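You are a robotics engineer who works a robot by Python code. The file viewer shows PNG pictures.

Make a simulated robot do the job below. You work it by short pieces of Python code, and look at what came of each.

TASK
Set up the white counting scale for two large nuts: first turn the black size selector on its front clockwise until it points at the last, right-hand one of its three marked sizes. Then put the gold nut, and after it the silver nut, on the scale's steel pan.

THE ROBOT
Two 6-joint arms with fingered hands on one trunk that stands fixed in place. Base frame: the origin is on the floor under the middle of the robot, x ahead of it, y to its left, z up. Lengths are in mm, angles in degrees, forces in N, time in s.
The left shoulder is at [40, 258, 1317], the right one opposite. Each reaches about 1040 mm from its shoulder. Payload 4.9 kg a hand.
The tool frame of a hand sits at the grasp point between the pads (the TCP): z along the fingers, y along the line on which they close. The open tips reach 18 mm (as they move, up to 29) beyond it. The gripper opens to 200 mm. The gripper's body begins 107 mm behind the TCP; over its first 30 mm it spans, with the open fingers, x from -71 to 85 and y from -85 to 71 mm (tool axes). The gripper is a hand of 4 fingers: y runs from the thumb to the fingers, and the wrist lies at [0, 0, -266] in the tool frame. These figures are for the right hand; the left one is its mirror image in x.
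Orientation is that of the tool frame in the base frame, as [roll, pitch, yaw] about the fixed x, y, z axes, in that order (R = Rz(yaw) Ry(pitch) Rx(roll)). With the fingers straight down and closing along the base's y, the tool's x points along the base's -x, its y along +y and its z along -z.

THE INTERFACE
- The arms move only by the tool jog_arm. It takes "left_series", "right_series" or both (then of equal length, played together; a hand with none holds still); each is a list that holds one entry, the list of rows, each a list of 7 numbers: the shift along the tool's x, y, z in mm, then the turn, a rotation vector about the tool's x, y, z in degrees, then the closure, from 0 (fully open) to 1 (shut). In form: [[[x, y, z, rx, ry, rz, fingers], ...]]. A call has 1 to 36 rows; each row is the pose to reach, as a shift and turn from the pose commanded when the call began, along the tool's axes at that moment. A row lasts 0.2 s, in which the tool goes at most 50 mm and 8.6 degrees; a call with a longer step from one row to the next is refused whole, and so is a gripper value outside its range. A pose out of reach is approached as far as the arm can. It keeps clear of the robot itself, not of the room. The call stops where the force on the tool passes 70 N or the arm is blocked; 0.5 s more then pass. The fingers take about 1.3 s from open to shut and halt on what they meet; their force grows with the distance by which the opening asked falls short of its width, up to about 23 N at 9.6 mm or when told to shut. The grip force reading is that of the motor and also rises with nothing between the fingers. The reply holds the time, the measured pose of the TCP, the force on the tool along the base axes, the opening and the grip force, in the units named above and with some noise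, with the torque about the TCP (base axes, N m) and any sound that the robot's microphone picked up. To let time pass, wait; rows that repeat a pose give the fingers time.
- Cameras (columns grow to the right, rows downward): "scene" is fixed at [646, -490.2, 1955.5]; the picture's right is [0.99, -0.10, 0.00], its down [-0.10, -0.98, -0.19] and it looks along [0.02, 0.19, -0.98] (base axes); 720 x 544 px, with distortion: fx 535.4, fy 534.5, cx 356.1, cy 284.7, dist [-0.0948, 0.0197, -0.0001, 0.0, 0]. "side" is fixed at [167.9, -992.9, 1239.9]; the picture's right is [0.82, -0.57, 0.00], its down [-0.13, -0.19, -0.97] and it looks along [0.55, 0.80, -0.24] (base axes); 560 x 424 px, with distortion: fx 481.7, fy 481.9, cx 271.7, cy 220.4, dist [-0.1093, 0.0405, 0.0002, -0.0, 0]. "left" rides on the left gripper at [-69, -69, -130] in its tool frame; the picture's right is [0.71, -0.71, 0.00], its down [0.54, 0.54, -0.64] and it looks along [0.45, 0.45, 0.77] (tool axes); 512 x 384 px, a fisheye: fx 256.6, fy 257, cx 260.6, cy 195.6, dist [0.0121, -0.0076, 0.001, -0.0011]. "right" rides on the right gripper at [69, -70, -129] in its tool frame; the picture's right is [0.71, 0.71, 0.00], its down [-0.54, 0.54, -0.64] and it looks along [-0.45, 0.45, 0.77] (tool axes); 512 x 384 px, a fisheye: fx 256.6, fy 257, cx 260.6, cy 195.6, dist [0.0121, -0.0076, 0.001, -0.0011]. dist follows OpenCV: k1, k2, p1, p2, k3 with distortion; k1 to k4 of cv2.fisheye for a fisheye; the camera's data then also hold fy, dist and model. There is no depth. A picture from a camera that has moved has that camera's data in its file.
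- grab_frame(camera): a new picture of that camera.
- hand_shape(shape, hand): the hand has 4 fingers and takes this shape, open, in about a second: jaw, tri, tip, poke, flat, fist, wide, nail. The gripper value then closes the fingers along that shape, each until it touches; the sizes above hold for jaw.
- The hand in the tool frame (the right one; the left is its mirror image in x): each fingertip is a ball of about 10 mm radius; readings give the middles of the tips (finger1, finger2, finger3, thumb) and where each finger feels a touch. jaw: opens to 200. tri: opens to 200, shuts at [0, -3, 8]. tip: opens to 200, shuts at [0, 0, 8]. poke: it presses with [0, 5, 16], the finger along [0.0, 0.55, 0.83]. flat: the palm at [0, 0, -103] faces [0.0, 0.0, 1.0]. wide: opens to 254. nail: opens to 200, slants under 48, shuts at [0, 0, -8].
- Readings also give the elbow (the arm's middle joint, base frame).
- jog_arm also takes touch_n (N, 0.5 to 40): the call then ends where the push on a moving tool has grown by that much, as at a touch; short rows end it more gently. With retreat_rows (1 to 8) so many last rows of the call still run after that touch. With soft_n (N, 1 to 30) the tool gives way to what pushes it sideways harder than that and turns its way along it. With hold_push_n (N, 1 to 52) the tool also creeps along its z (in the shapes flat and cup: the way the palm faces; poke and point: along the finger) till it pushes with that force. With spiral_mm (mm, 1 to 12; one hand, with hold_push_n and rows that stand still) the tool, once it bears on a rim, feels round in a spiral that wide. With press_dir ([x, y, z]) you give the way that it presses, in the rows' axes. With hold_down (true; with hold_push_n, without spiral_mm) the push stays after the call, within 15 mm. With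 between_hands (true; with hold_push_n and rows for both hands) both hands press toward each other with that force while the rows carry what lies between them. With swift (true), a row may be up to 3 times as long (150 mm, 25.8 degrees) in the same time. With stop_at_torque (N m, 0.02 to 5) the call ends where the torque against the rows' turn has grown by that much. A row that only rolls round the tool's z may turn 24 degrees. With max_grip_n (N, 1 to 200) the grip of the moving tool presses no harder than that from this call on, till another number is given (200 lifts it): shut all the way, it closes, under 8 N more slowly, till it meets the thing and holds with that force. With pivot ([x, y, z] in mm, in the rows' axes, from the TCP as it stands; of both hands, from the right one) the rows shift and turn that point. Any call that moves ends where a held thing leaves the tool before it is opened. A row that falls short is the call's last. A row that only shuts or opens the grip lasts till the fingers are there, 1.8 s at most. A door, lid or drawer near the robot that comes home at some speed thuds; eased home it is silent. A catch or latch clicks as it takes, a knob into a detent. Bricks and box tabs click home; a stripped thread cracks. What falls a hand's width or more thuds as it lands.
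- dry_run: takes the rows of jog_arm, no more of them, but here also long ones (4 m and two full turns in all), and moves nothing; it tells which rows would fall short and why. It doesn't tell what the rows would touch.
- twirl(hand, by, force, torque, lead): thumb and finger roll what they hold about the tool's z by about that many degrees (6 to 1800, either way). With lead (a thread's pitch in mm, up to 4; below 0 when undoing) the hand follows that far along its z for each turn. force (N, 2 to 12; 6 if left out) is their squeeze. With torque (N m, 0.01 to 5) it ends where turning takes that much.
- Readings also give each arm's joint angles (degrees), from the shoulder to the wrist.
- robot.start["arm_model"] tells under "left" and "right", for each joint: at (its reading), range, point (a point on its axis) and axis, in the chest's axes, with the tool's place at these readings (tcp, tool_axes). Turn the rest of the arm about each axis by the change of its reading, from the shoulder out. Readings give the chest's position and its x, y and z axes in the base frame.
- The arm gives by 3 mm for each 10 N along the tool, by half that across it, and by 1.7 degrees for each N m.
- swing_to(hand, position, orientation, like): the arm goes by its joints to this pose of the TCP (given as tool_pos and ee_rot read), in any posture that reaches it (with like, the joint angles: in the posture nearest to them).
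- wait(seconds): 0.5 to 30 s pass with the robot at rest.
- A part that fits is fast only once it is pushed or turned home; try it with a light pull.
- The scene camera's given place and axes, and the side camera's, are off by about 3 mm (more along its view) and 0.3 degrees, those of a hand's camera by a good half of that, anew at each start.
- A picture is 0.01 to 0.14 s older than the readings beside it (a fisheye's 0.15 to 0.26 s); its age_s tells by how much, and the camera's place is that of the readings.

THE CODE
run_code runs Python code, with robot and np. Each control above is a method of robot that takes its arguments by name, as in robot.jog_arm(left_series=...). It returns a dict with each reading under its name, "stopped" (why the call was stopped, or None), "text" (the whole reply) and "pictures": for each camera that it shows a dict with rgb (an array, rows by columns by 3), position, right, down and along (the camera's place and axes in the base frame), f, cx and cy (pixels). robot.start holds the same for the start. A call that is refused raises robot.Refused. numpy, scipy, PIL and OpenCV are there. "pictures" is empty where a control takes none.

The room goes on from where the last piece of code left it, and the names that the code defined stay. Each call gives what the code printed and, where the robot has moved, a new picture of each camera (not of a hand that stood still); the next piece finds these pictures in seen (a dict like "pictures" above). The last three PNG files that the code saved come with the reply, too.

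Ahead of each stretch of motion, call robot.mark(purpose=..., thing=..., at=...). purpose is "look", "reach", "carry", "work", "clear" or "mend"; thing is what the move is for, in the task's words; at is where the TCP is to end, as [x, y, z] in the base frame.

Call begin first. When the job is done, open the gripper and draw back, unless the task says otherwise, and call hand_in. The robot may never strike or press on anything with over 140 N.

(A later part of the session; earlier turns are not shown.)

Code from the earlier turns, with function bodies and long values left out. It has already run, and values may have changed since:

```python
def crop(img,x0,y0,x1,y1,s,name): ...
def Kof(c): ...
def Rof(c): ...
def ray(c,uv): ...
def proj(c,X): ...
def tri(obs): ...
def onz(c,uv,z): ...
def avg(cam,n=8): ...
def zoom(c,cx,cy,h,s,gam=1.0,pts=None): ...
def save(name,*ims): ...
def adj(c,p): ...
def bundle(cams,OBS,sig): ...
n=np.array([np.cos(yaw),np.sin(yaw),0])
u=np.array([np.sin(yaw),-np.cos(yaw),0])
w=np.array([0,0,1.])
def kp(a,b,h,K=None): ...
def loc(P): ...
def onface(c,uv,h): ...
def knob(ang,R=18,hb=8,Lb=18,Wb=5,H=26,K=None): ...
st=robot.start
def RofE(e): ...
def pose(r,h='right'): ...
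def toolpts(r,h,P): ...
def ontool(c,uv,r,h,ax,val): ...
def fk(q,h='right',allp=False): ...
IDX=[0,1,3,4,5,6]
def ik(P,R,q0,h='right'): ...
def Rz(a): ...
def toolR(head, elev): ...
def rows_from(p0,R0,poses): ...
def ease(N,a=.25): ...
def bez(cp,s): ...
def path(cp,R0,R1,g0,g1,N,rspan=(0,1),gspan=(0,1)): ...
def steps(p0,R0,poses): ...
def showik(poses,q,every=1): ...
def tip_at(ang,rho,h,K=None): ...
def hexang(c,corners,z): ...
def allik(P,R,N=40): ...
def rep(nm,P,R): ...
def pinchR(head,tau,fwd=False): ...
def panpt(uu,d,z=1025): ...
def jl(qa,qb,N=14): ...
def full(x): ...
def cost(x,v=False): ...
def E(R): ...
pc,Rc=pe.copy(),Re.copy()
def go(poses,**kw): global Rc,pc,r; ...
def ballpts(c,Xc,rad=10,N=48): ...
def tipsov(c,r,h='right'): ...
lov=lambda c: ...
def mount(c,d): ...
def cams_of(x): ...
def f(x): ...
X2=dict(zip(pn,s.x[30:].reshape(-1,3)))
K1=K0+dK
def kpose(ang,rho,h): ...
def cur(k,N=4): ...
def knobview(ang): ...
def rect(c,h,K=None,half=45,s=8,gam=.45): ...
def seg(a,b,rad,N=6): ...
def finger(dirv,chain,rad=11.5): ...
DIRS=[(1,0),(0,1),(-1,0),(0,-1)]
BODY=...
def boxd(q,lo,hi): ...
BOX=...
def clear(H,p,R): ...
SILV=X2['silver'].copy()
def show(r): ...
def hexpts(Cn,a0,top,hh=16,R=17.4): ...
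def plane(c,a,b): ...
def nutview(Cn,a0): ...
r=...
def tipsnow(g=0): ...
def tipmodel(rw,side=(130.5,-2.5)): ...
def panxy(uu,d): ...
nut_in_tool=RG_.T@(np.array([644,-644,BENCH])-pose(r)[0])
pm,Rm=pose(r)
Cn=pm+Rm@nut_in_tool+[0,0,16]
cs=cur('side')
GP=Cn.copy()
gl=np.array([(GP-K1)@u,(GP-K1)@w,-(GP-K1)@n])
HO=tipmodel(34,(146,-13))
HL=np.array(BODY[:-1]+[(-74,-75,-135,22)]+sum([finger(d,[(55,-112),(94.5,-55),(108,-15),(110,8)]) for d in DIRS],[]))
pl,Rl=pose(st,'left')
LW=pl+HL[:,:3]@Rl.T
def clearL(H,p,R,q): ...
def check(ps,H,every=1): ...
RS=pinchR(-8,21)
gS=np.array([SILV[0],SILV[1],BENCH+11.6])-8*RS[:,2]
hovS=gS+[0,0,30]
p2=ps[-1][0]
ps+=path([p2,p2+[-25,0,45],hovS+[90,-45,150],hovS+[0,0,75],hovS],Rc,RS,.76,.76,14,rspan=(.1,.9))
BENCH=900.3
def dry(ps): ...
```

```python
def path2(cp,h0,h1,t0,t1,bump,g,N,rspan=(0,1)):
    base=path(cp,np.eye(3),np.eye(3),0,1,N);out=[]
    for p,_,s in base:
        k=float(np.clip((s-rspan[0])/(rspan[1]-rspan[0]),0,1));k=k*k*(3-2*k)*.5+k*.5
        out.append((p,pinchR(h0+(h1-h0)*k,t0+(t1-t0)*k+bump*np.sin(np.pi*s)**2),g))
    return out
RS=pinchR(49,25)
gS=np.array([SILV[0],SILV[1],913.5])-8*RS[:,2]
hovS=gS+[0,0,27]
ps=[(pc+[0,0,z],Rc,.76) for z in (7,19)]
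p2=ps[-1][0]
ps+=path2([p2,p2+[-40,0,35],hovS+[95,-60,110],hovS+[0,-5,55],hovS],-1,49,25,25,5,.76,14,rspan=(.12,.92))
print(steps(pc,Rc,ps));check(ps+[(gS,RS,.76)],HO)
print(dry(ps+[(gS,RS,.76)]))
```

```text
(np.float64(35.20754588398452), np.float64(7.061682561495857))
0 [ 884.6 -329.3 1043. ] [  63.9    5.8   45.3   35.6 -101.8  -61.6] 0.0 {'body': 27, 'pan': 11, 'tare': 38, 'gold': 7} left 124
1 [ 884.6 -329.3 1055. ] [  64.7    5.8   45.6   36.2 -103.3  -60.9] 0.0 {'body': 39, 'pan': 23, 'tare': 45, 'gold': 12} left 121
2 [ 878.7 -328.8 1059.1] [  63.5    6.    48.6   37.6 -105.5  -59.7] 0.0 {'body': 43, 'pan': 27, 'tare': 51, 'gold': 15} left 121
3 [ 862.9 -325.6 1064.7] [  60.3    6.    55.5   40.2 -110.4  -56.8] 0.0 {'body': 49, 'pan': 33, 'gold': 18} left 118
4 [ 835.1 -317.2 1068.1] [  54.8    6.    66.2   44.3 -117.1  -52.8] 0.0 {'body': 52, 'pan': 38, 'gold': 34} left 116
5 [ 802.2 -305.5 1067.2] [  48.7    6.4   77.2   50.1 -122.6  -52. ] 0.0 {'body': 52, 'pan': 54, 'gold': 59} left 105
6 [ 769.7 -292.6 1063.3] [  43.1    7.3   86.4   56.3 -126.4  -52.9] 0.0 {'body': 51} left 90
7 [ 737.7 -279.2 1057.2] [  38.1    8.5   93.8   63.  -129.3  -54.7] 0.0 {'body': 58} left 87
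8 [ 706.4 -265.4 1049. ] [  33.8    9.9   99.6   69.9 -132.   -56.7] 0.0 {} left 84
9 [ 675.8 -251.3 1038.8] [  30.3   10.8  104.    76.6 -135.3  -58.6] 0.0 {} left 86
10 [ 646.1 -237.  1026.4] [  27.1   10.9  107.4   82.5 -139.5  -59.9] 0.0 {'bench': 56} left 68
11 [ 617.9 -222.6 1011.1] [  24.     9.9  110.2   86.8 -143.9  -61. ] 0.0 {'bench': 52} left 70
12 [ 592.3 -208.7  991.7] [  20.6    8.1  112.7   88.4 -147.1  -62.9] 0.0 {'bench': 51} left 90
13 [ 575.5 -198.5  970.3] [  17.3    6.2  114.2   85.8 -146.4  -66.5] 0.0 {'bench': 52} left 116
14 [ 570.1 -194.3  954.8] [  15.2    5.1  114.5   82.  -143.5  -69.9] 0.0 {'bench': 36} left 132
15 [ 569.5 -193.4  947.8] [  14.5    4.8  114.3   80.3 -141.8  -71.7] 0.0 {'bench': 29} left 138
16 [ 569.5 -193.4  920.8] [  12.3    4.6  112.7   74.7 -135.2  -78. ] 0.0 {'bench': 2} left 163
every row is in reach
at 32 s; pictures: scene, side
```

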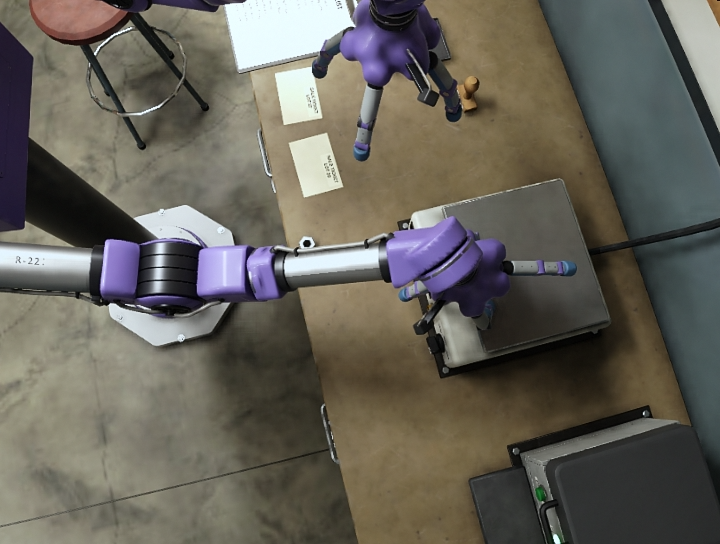

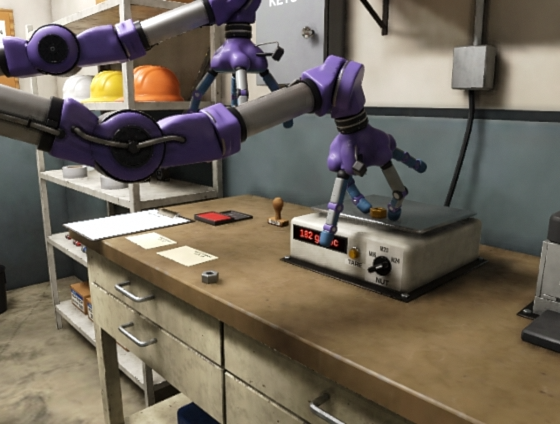

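```python
robot.mark(purpose='reach',thing='silver nut',at=[float(v) for v in gS])
go(ps)
SILV[2]=916.6
cr=nutview(SILV,-10)
cs,cc=cur('side'),cur('scene');save('b.png',zoom(cs,350,235,60,6,.6),zoom(cc,480,290,60,6,.6))
```

```text
time_s: 35.9
right_tool_pos: [569.5, -192.6, 946.9]
right_ee_rot: [180.0, 25.3, -131.3]
right_ft_force: [0.3, -0.2, -0.5]
right_wrist_torque: [0.02, -0.02, 0.01]
right_gripper_width: 47.7
right_gripper_force: 0.0
right_shape: tip
right_fingertips: [[146.0, 0.6, -13.4], [0.2, 32.1, 8.1], [-145.7, -0.5, -13.0], [0.1, -34.0, 8.3]]
right_joint angles: [14.3, 4.9, 0.0, 114.3, 79.8, -140.9, -72.0]
right_elbow: [163.9, -289.3, 964.1]
right joints allow a turn about the tool's z of: [240.0, -100.0]
stopped None cmd [ 569.5 -193.4  947.8] [-180.   25. -131.]
tips [[478.2, -295.7, 896.6], [547.5, -168.9, 939.5], [653.1, -98.1, 1020.9], [597.3, -212.4, 939.4]] mid [ 572.4 -190.7  939.4] nut [ 571.7 -190.8  916.6]
at 36 s; pictures: scene, right, side, a.png, b.png
```

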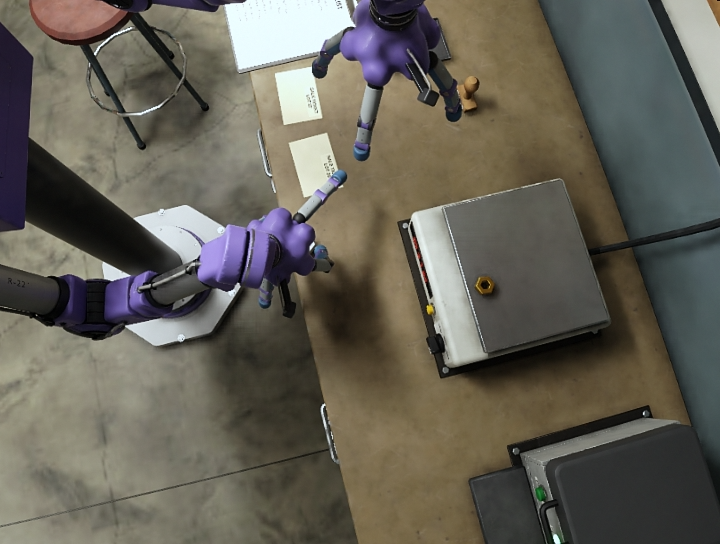

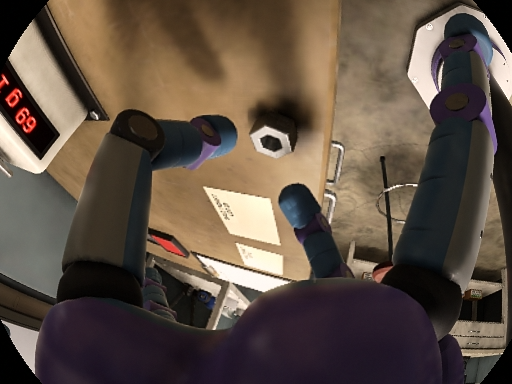

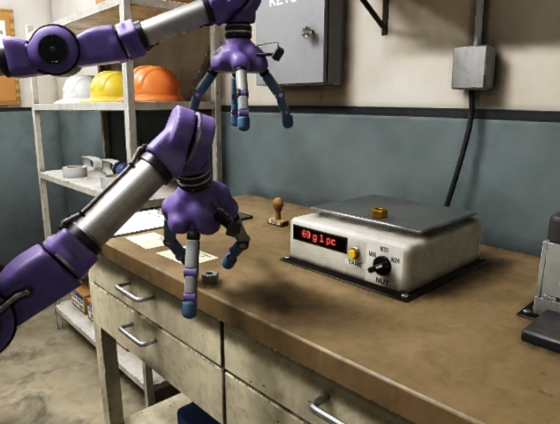

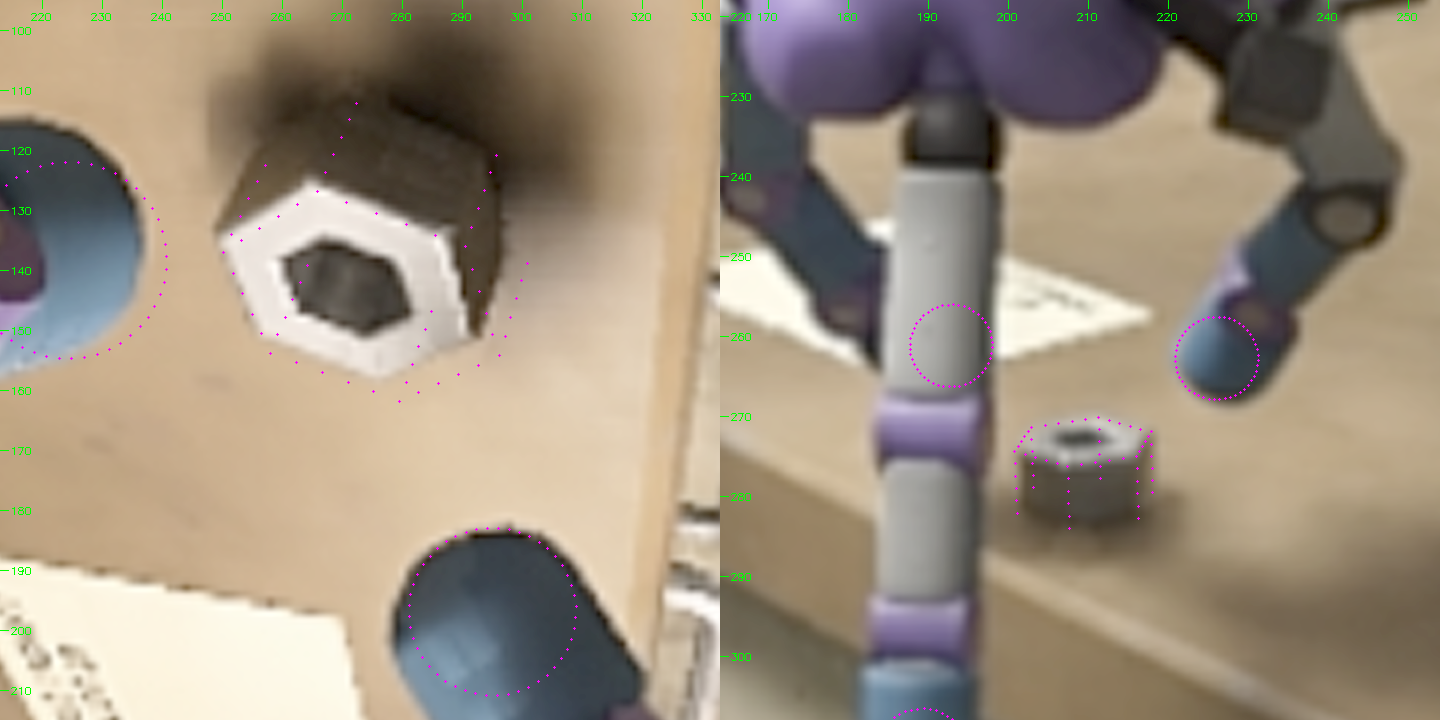

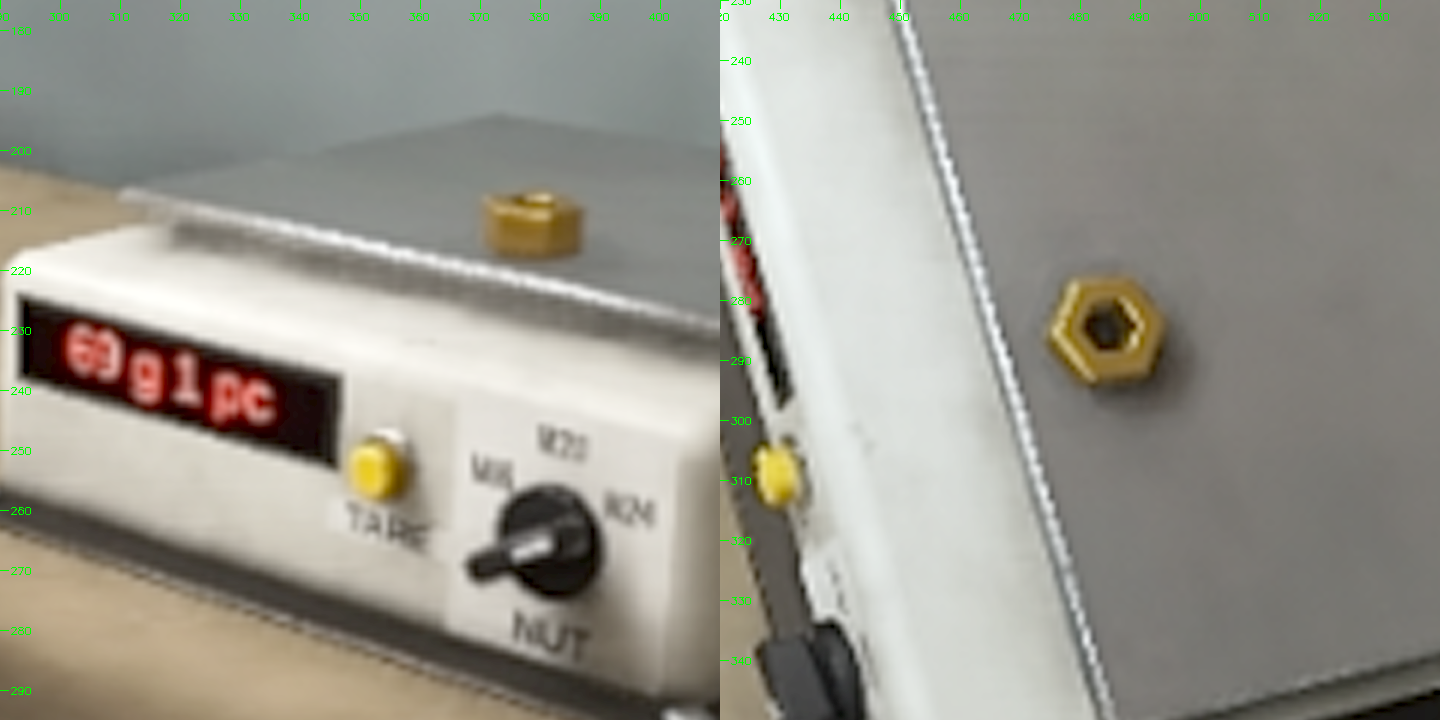

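```python
hc=onz(cr,(270.8,142.5),916);print(hc)
SILV=np.r_[(hc[:2]+X2['silver'][:2])/2,916]
pm,Rm=pose(r);offs=pc-pm
g2=np.array([SILV[0],SILV[1],912.7])-8.2*Rm[:,2]+offs
ps=[(pc+(g2-pc)*np.array([min(1,k*1.8),min(1,k*1.8),k]),Rc,.76) for k in (.19,.38,.57,.76,.92,1.)]
robot.mark(purpose='reach',thing='silver nut',at=[float(v) for v in g2])
go(ps,touch_n=4)
if r['stopped'] is None:
    go([(pc,Rc,1.)],max_grip_n=12)
cr=nutview(SILV,-10)
```

```text
[ 573.7 -192.5  916. ]
time_s: 37.6
right_tool_pos: [571.7, -194.6, 920.2]
right_ee_rot: [179.9, 25.3, -130.8]
right_ft_force: [0.6, -0.8, 0.6]
right_wrist_torque: [0.0, 0.0, 0.04]
right_gripper_width: 47.7
right_gripper_force: 0.0
right_shape: tip
right_fingertips: [[146.0, 0.6, -13.4], [0.2, 32.1, 8.1], [-145.7, -0.5, -13.0], [0.1, -34.0, 8.3]]
right_joint angles: [12.4, 5.2, 0.0, 112.4, 75.2, -134.6, -78.4]
right_elbow: [153.1, -292.4, 962.4]
right joints allow a turn about the tool's z of: [250.0, -90.0]
stopped None cmd [ 570.3 -195.1  921. ] [-180.   25. -131.]
time_s: 39.3
right_tool_pos: [571.6, -194.6, 920.1]
right_ee_rot: [179.9, 25.3, -130.8]
right_ft_force: [-0.6, 0.4, 0.5]
right_mean force: [-0.05, -0.16, 0.16]
right_wrist_torque: [0.0, 0.0, -0.04]
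right_gripper_width: 27.5
right_gripper_force: 11.7
right_shape: tip
right_fingertips: [[132.4, 0.4, -2.7], [0.6, 21.2, 8.3], [-132.0, -0.3, -3.9], [-0.5, -22.5, 7.0]]
right_touch: [-, [-0.9, 13.3, 7.8], -, [-0.3, -16.5, 8.2]]
right_joint angles: [12.4, 5.1, 0.0, 112.4, 75.1, -134.5, -78.4]
right_elbow: [153.1, -292.4, 962.4]
right joints allow a turn about the tool's z of: [250.0, -90.0]
stopped None cmd [ 570.3 -195.1  921. ] [-180.   25. -131.]
tips [[492.3, -285.8, 866.0], [557.5, -178.5, 912.4], [648.7, -105.7, 980.0], [590.9, -206.7, 913.9]] mid [ 574.2 -192.6  913.2] nut [ 572.7 -191.7  916. ]
at 39 s; pictures: scene, right, side, a.png
```

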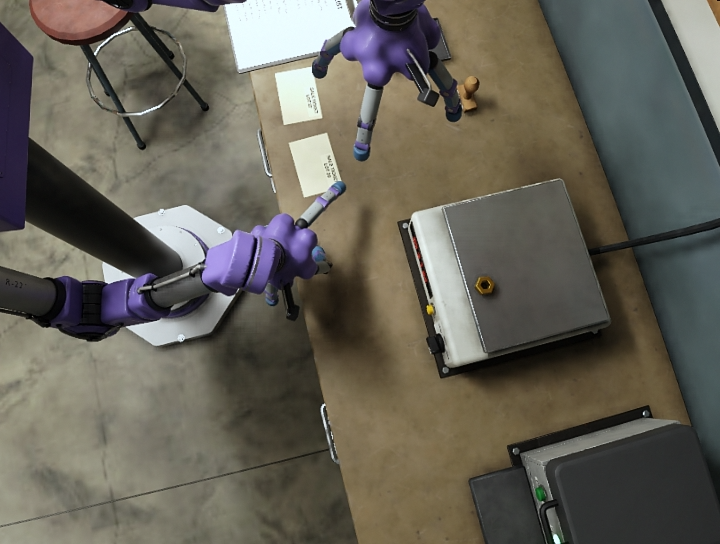

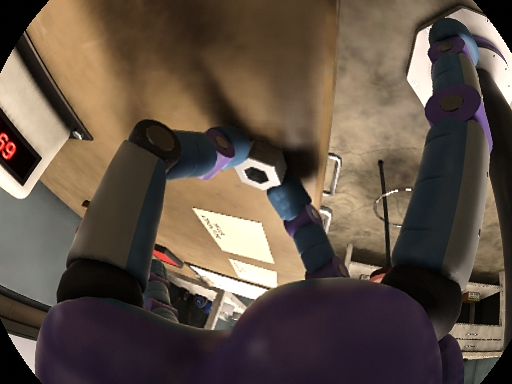

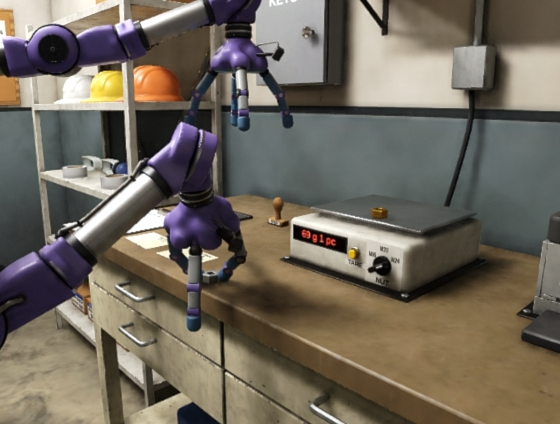

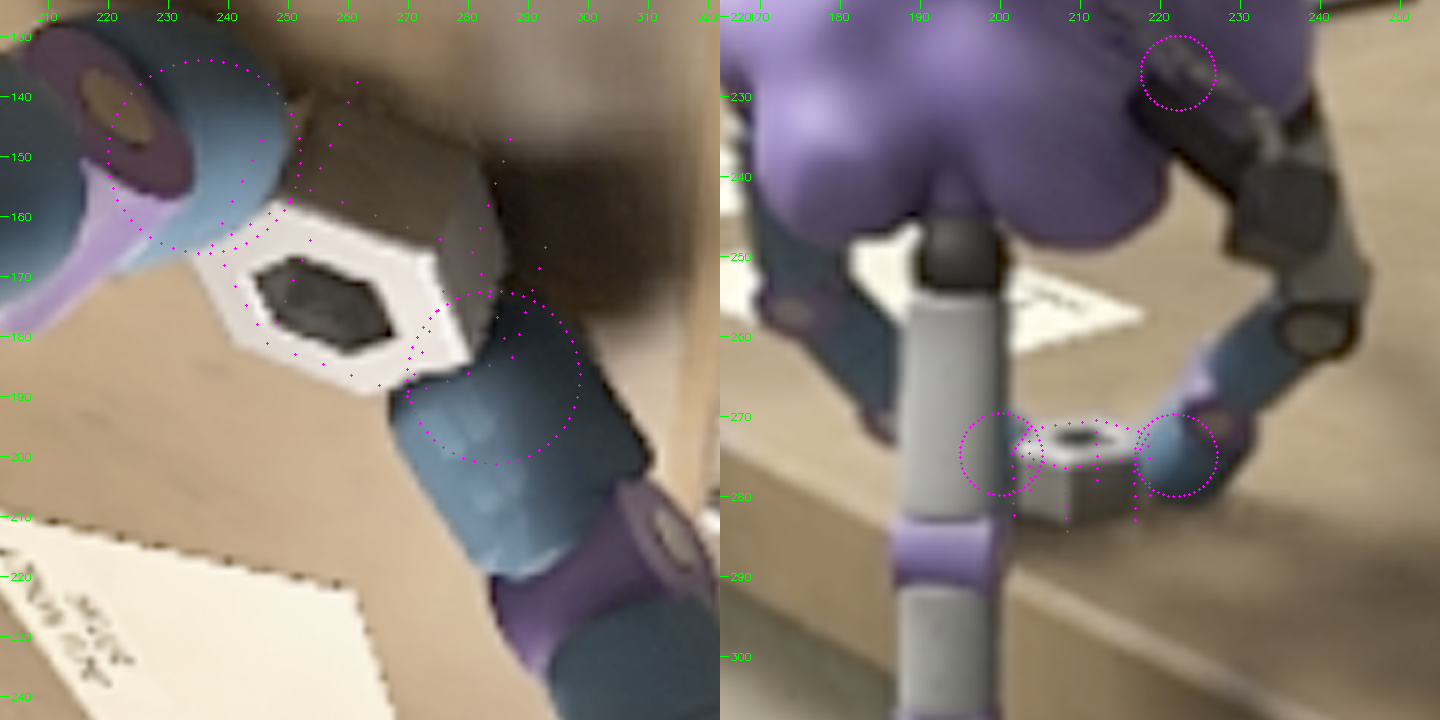

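```python
HT=tipmodel(23,(114,6.2))
pm,Rm=pose(r)
nut_in_tool=Rm.T@(np.array([574,-192.6,BENCH])-pm)
RPS=pinchR(6,25)
placeS=np.r_[panxy(-155,31),0]-RPS@nut_in_tool;placeS[2]=1036.2
hovP=placeS+[0,0,10]
ps=[(pc+[0,0,z],Rc,1.) for z in (5,14)]
p2=ps[-1][0]
ps+=path2([p2,p2+[0,-5,85],hovP+[-170,-10,45],hovP+[-35,-5,50],hovP],49,6,25,25,3,1.,14,rspan=(.1,.85))
print(steps(pc,Rc,ps));check(ps+[(placeS,RPS,1.)],HT)
print(dry(ps+[(placeS,RPS,1.)]))
print('open',clear(HO,placeS,RPS))
```

```text
(np.float64(34.56182467523828), np.float64(6.4744655860160965))
0 [ 570.3 -195.1  926. ] [  12.8    5.   112.9   76.  -136.2  -76.9] 0.0 {'bench': 7} left 160
1 [ 570.3 -195.1  935. ] [  13.5    5.1  113.4   77.8 -138.4  -74.8] 0.0 {'bench': 16} left 154
2 [ 570.7 -195.6  942. ] [  14.2    5.3  113.7   79.3 -140.   -73.2] 0.0 {'bench': 23} left 149
3 [ 574.1 -198.   958.2] [  16.     5.9  113.9   83.  -143.5  -69.5] 0.0 {'bench': 24} left 138
4 [ 586.6 -204.1  983.3] [  19.5    7.2  113.1   87.4 -147.   -64.2] 0.0 {'bench': 25} left 118
5 [ 608.4 -212.8 1008.3] [  23.4    8.   111.3   88.1 -147.8  -59.6] 0.0 {'bench': 40} left 90
6 [ 634.8 -221.8 1028.7] [  27.3    8.   108.5   85.2 -146.2  -56.7] 0.0 {'bench': 58} left 72
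7 [ 664.  -230.2 1045.2] [  31.1    7.2  105.    79.8 -143.6  -54.8] 0.0 {} left 70
8 [ 695.1 -237.6 1058.2] [  35.1    5.8  100.4   72.9 -140.5  -53.4] 0.0 {} left 59
9 [ 727.7 -244.  1067.9] [  39.5    4.1   94.5   65.2 -136.8  -52.5] 0.0 {} left 54
10 [ 761.3 -248.9 1074. ] [  44.2    2.6   87.2   57.5 -132.4  -52.1] 0.0 {} left 49
11 [ 795.7 -252.3 1075.8] [  49.2    1.5   78.3   50.3 -126.7  -52.5] 0.0 {} left 58
12 [ 829.7 -253.6 1071.8] [  54.4    0.8   68.    44.  -119.7  -54.6] 0.0 {'body': 49, 'pan': 41, 'gold': 50} left 69
13 [ 856.4 -253.  1061.8] [  58.5    0.6   58.6   39.9 -112.6  -58.8] 0.0 {'body': 22, 'pan': 30, 'gold': 35} left 62
14 [ 869.6 -252.  1051.6] [  60.5    0.5   53.4   37.5 -108.1  -61.2] 0.0 {'body': 7, 'pan': 20, 'gold': 30} left 62
15 [ 874.  -251.4 1046.2] [  61.     0.5   51.5   36.6 -106.2  -62.2] 0.0 {'body': 3, 'pan': 14, 'gold': 27} left 63
16 [ 874.  -251.4 1036.2] [  60.4    0.5   51.3   36.  -105.   -62.8] 0.0 {'body': 3, 'pan': 4, 'gold': 22} left 67
every row is in reach
open {'bench': 73, 'body': 20, 'pan': 4, 'knob': 134, 'tare': 84, 'device': 295, 'tray': 341, 'gold': 13}
at 39 s; pictures: scene, side
```

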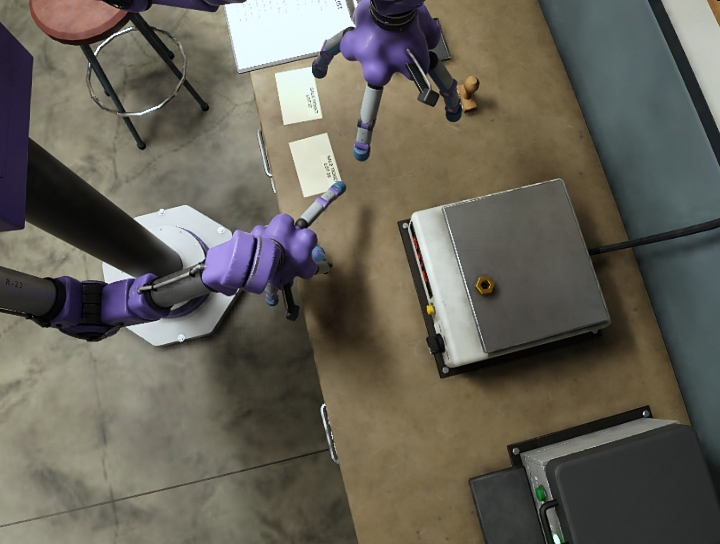

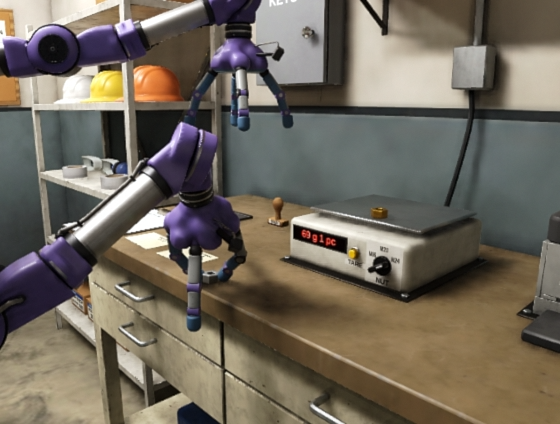

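```python
RPS=pinchR(6,23.3)
placeS=np.r_[panxy(-155,30.5),0]-RPS@nut_in_tool;placeS[2]=1036.3
hovP=placeS+[0,0,10]
ps=[(pc+[0,0,z],Rc,1.) for z in (5,14)]
p2=ps[-1][0]
ps+=path2([p2,p2+[0,-5,85],hovP+[-170,-12,45],hovP+[-35,-5,50],hovP],49,6,25,23.3,3,1.,14,rspan=(.1,.85))
print(clear(HT,placeS,RPS));ok=dry(ps+[(placeS,RPS,1.)]);print(ok)
if ok.startswith('every'):
    robot.mark(purpose='carry',thing='silver nut',at=[float(v) for v in placeS])
    go(ps)
    t=toolpts(r,'right',r['right_fingertips'])[0]-K1;print('rear tip u,w,h',t@u,t@w,-t@n)
    held=r['right_gripper_width']>22 and r['right_gripper_force']>6
    if r['stopped'] is None and held and -t@n>13:
        dz=pose(r)[0][2]-1036.3
        go([(pc-[0,0,z],Rc,1.) for z in (dz*.4,dz*.72,dz-1,dz+.3,dz+1.5,dz+2.7)],touch_n=2)
pm,Rm=pose(r);Cn=pm+Rm@nut_in_tool+[0,0,15.5]
cr=nutview(Cn,6)
cs=cur('side');save('b.png',zoom(cs,345,220,60,8,.6))
```

```text
{'bench': 73, 'body': 4, 'pan': 4, 'knob': 132, 'tare': 74, 'device': 300, 'tray': 351, 'gold': 22}
every row is in reach
time_s: 43.0
right_tool_pos: [872.8, -250.9, 1045.4]
right_ee_rot: [179.8, 23.4, -174.0]
right_ft_force: [-0.9, -0.3, -1.1]
right_wrist_torque: [-0.04, -0.01, -0.01]
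right_gripper_width: 27.4
right_gripper_force: 12.1
right_shape: tip
right_fingertips: [[115.9, -0.3, 6.4], [0.6, 21.2, 8.3], [-116.2, -0.1, 6.0], [-0.5, -22.5, 7.0]]
right_touch: [-, [-0.3, 14.1, 7.8], -, [0.2, -15.6, 8.0]]
right_joint angles: [62.9, 0.4, 0.0, 48.4, 37.0, -106.9, -62.0]
right_elbow: [386.3, -260.3, 1173.7]
right joints allow a turn about the tool's z of: [230.0, -110.0]
stopped None cmd [ 874.1 -251.4 1046.3] [-180.    23.3 -174. ]
rear tip u,w,h -160.22572117128212 39.94942298338242 18.656342189277776
time_s: 45.0
right_tool_pos: [874.8, -250.2, 1035.3]
right_ee_rot: [179.9, 23.5, -174.0]
right_ft_force: [-0.3, -0.5, 0.5]
right_wrist_torque: [-0.03, -0.03, -0.01]
right_gripper_width: 27.5
right_gripper_force: 12.4
right_shape: tip
right_fingertips: [[115.9, -0.3, 6.4], [0.6, 21.2, 8.3], [-116.2, -0.1, 6.0], [-0.5, -22.5, 7.0]]
right_touch: [-, [-0.1, 14.6, 8.4], -, [-0.5, -16.8, 8.2]]
right_joint angles: [62.2, 0.4, 0.0, 48.1, 36.2, -105.4, -62.8]
right_elbow: [385.5, -261.2, 1169.9]
right joints allow a turn about the tool's z of: [230.0, -110.0]
stopped in row 6 (right hand): the force on the tool changed by as much as was asked; the commanded pose now lies on the row's line, as far along as the tool got
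stopped stopped in row 6 (right hand): the force on the tool changed by as much as was asked; the commanded pose now lies on the row's line, as far along as the tool got cmd [ 874.8 -250.2 1035.3] [ 179.9   23.5 -174. ]
tips [[771.7, -261.3, 983.2], [875.3, -228.8, 1027.5], [983.2, -238.9, 1076.1], [880.4, -272.2, 1029.0]] mid [ 877.9 -250.5 1028.3] nut [ 877.3 -250.5 1030.9]
at 45 s; pictures: scene, right, side, a.png, b.png
```

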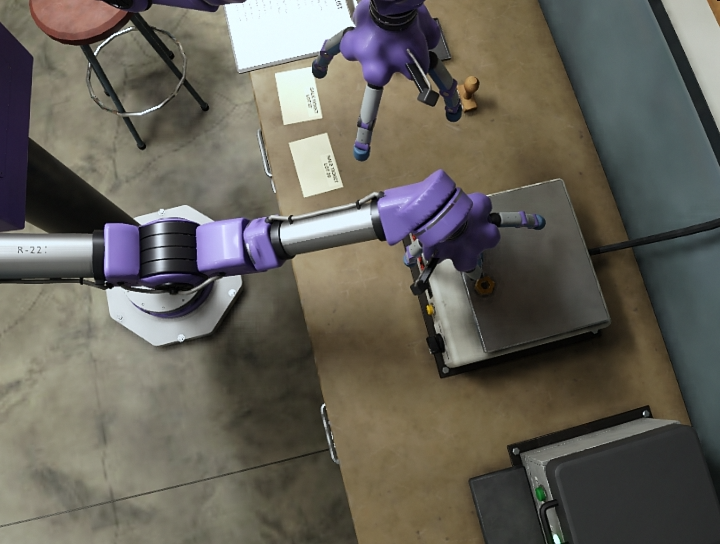

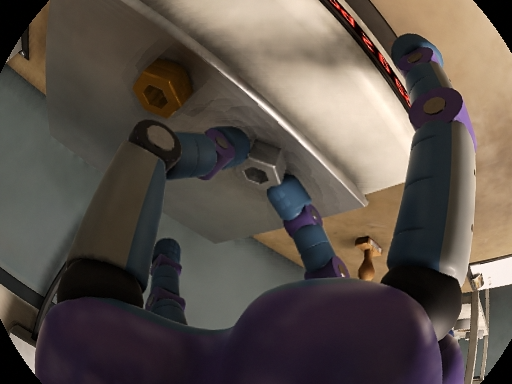

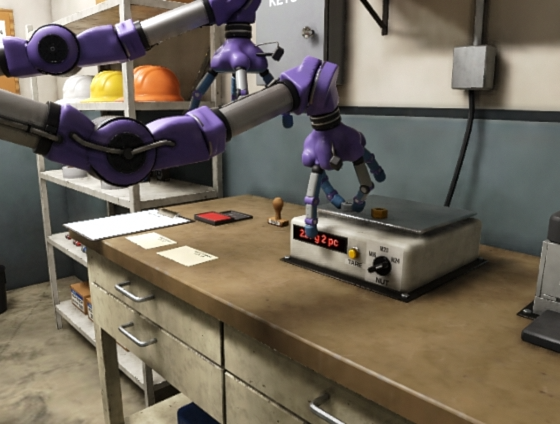

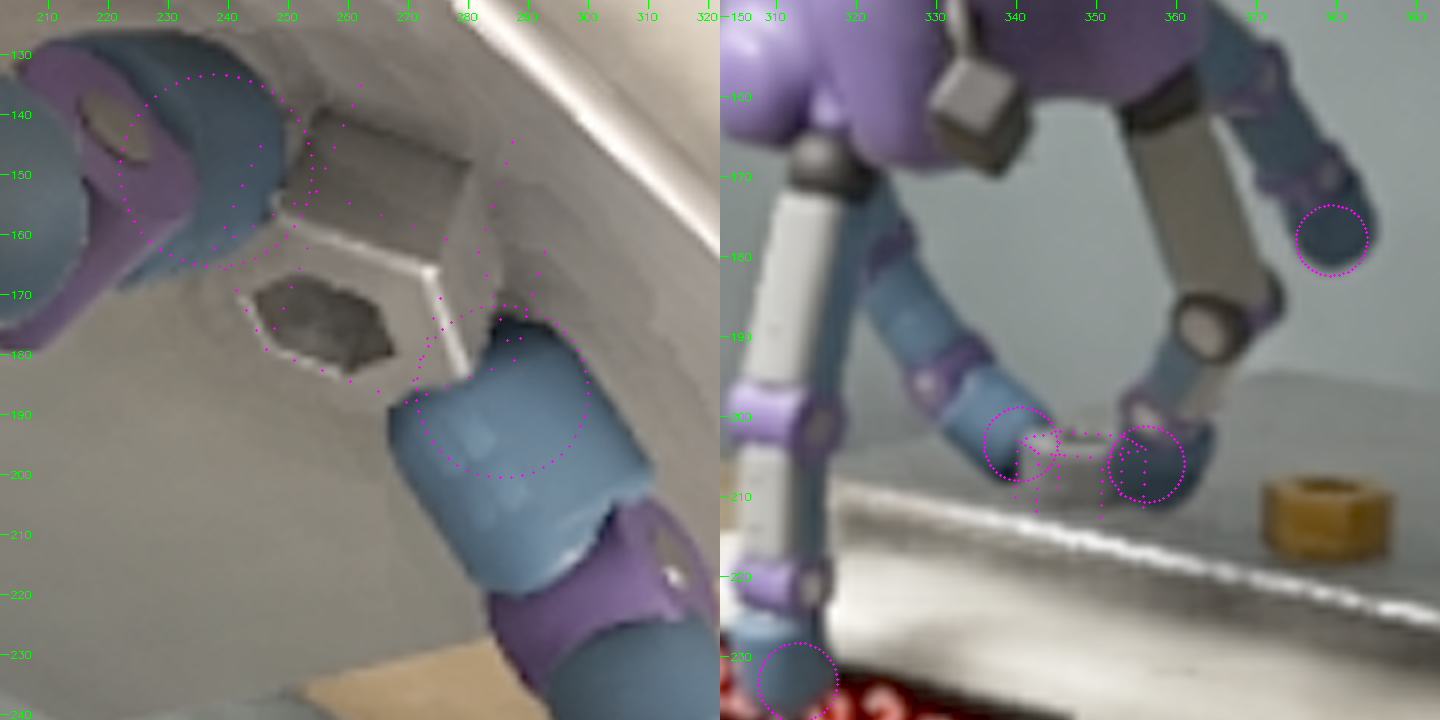

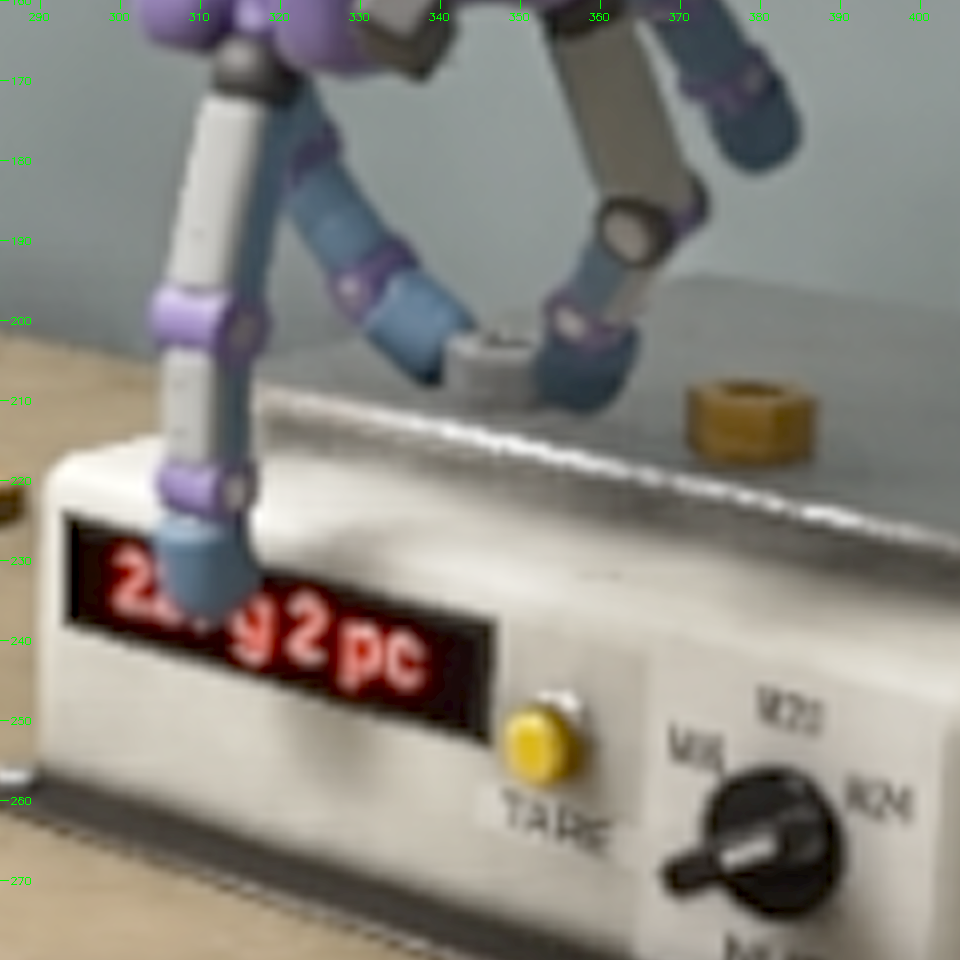

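```python
sl=np.array([(Cn-K1)@u,(Cn-K1)@w,-(Cn-K1)@n]);BOX['silver']=(sl-[16,16,17.5],sl+[16,0,17.5])
end=np.array([700,-330,1085.])
robot.mark(purpose='clear',thing='silver nut',at=[float(v) for v in end])
go([(pc,Rc,.77)])
ps=[(pc+[0,0,z],Rc,.77) for z in (7,19)]
p2=ps[-1][0]
ps+=path([p2,p2+[-15,0,35],end+[70,30,5],end],Rc,pinchR(0,30),.77,.5,8,gspan=(.15,1))
check(ps,HO,2);ok=dry(ps);print(ok)
if ok.startswith('every'): go(ps)
cs,cc=cur('side'),cur('scene');save('b.png',zoom(cs,350,235,65,6,.6),zoom(cc,490,285,65,6,.6))
```

```text
time_s: 46.3
right_tool_pos: [874.9, -250.3, 1035.0]
right_ee_rot: [179.9, 23.5, -174.0]
right_ft_force: [-0.7, 0.4, 0.1]
right_mean force: [-0.05, 0.16, 0.54]
right_wrist_torque: [-0.01, -0.02, -0.02]
right_gripper_width: 48.2
right_gripper_force: 6.5
right_shape: tip
right_fingertips: [[142.4, -0.1, -10.2], [0.0, 28.6, 6.1], [-144.4, 0.9, -11.5], [0.1, -30.6, 6.2]]
right_joint angles: [62.3, 0.4, 0.0, 48.1, 36.2, -105.4, -62.8]
right_elbow: [385.5, -261.2, 1169.9]
right joints allow a turn about the tool's z of: [230.0, -110.0]
stopped None cmd [ 874.8 -250.2 1035.3] [ 179.9   23.5 -174. ]
0 [ 874.8 -250.2 1042.3] [  62.6    0.3   48.4   36.4 -106.1  -62.2] 0.0 {'body': 26, 'pan': 10, 'gold': 17, 'silver': 8} left 62
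2 [ 869.5 -251.2 1062.4] [  62.5    0.4   51.5   38.2 -109.9  -60. ] 0.0 {'body': 46, 'pan': 30, 'gold': 26, 'silver': 20} left 57
4 [ 819.8 -273.1 1083. ] [  53.6    2.5   71.2   46.7 -123.1  -51.4] 0.0 {'pan': 55, 'gold': 51, 'silver': 48} left 86
6 [ 762.4 -301.2 1087.2] [  44.7    6.5   88.    56.1 -132.6  -43.1] 0.0 {} left 88
8 [ 708.9 -326.1 1085.6] [  36.9   12.   100.9   65.1 -137.9  -35.4] 0.0 {} left 117
9 [ 700. -330. 1085.] [  35.5   13.2  102.9   66.6 -138.4  -34.2] 0.0 {} left 123
every row is in reach
time_s: 48.8
right_tool_pos: [700.3, -329.8, 1083.8]
right_ee_rot: [179.7, 30.0, -179.8]
right_ft_force: [1.1, 0.3, -0.8]
right_wrist_torque: [0.0, 0.0, 0.01]
right_gripper_width: 99.6
right_gripper_force: 0.0
right_shape: tip
right_fingertips: [[145.5, 0.5, -13.5], [-0.2, 59.0, 8.3], [-146.5, -0.1, -13.6], [-0.3, -59.6, 8.1]]
right_joint angles: [35.4, 13.2, 0.0, 102.9, 66.7, -138.1, -34.3]
right_elbow: [278.1, -343.4, 1038.1]
right joints allow a turn about the tool's z of: [200.0, -130.0]
stopped None cmd [ 700. -330. 1085.] [180.  30. 180.]
at 49 s; pictures: scene, right, side, b.png
```

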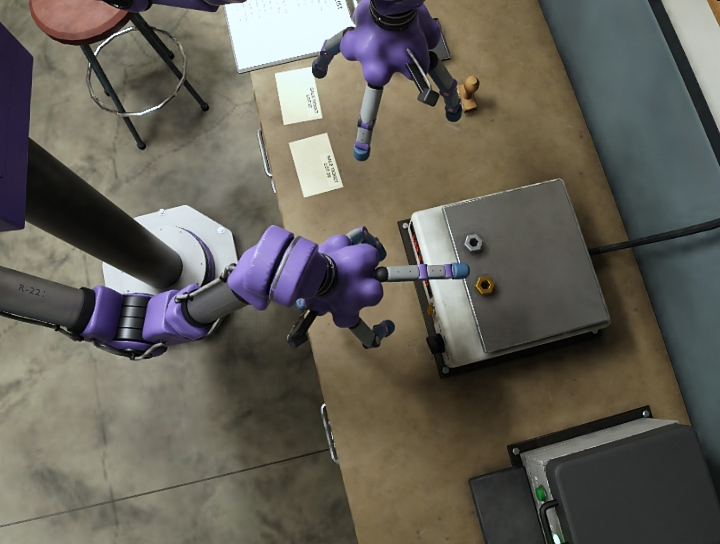

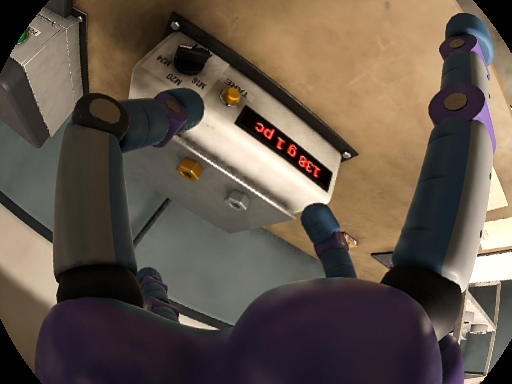

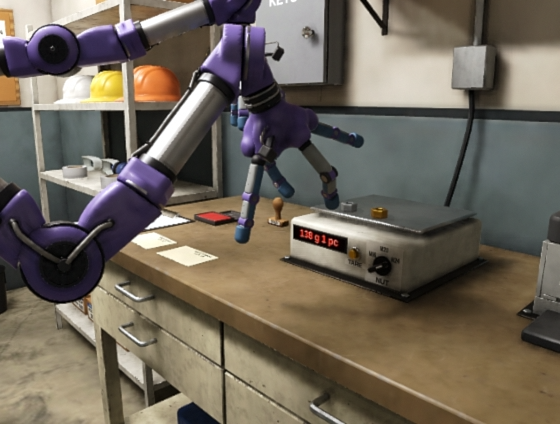

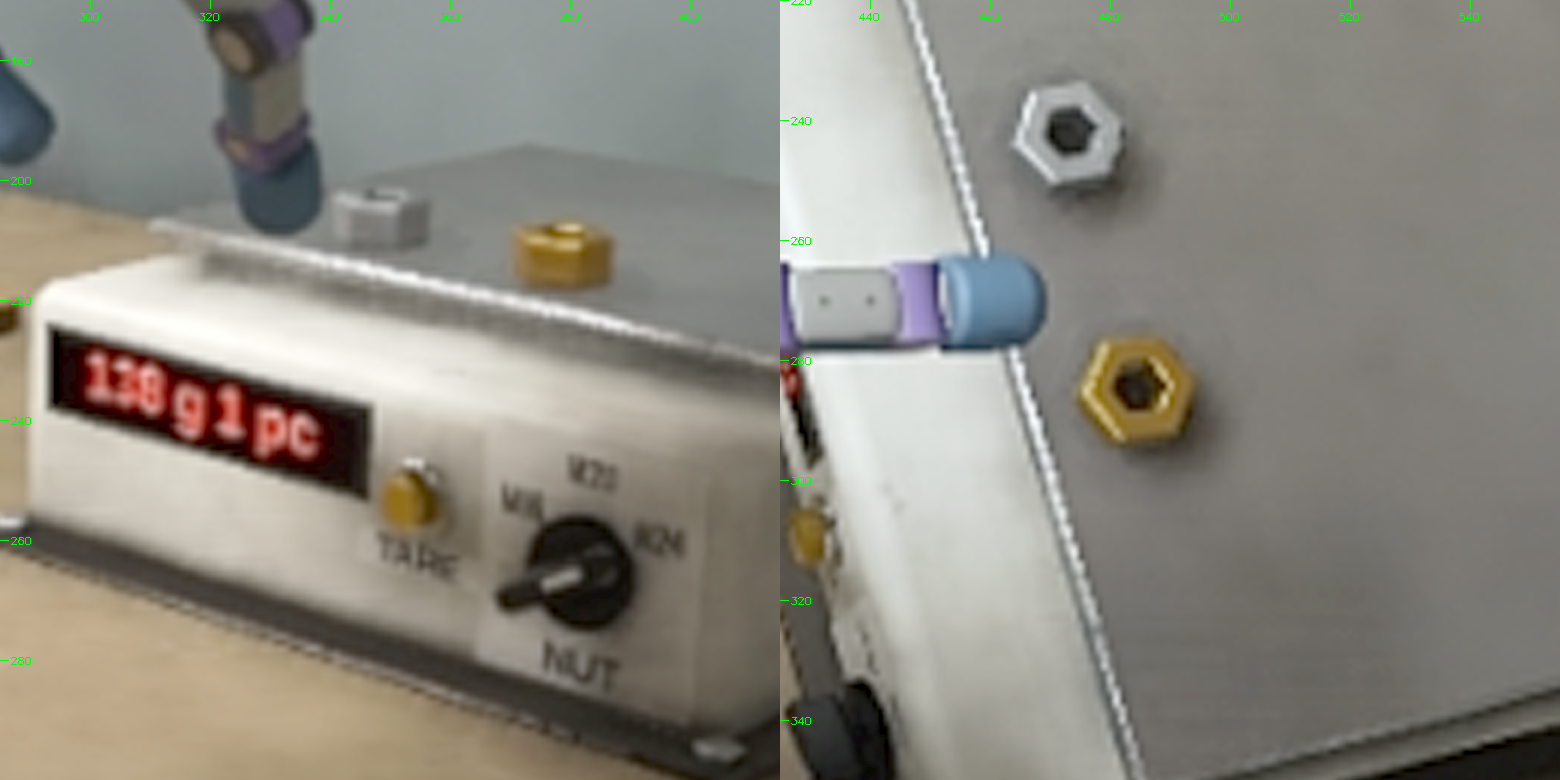

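```python
cr=cur('right',6);cs=cur('side',6)
save('a.png',rect(cr,0),rect(cr,26),rect(cs,26))
```

```text
at 49 s; pictures: none, as the robot has not moved
```

View /workdir/runs/start0/a.png

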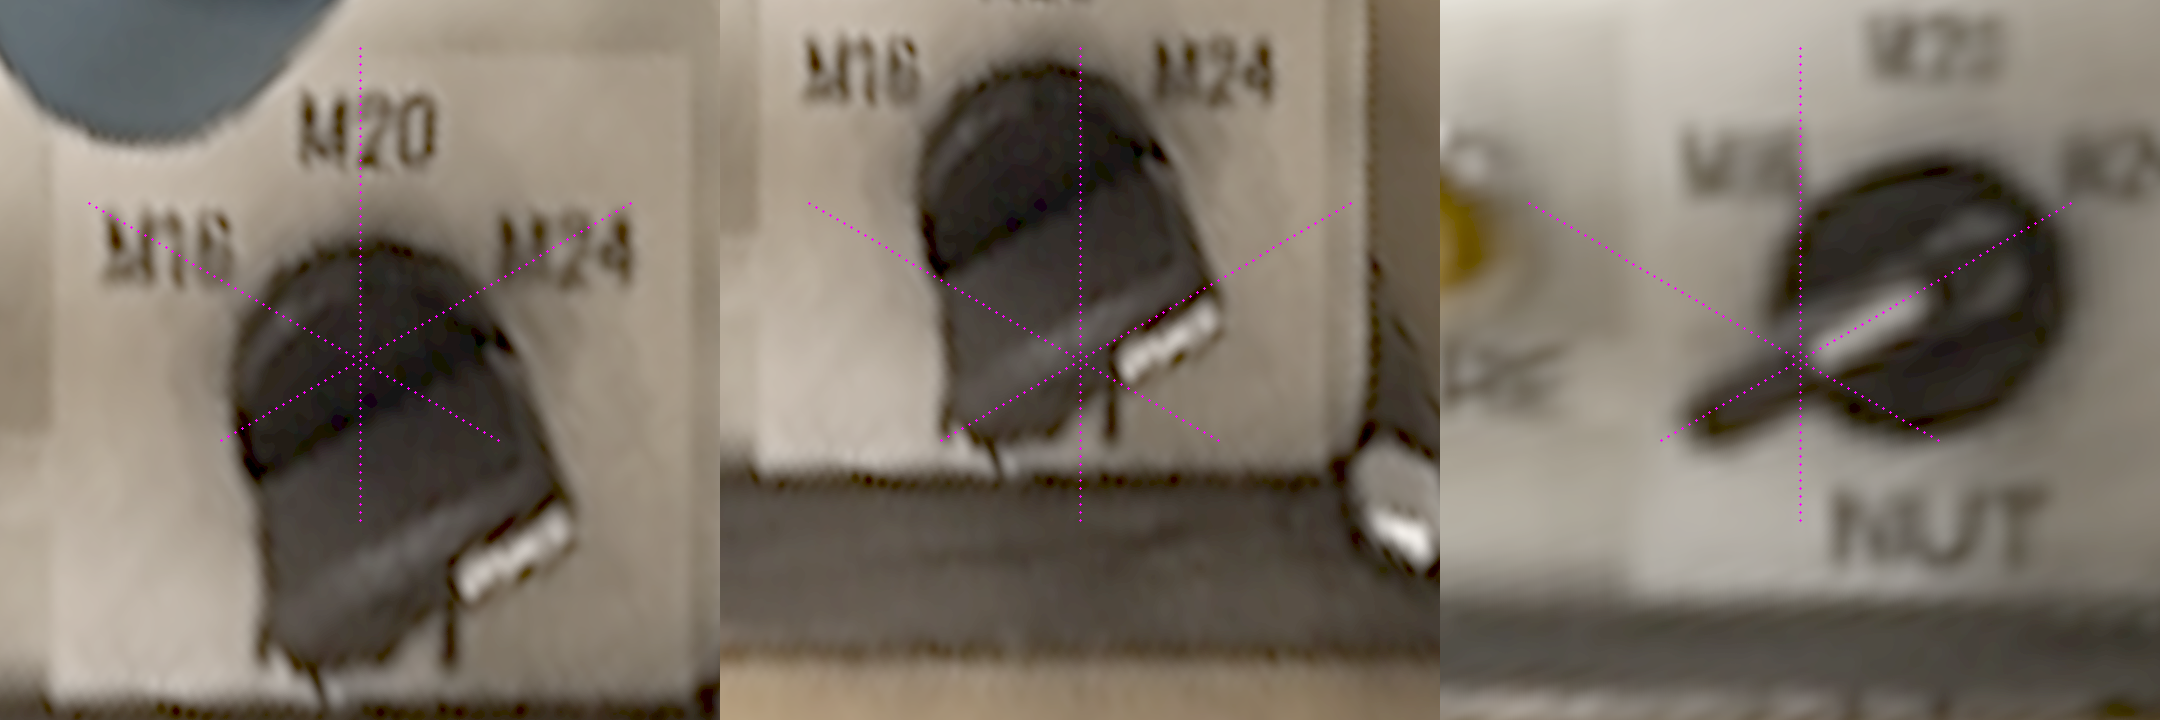

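Request:
hand_in()

```text
Handed in.
```

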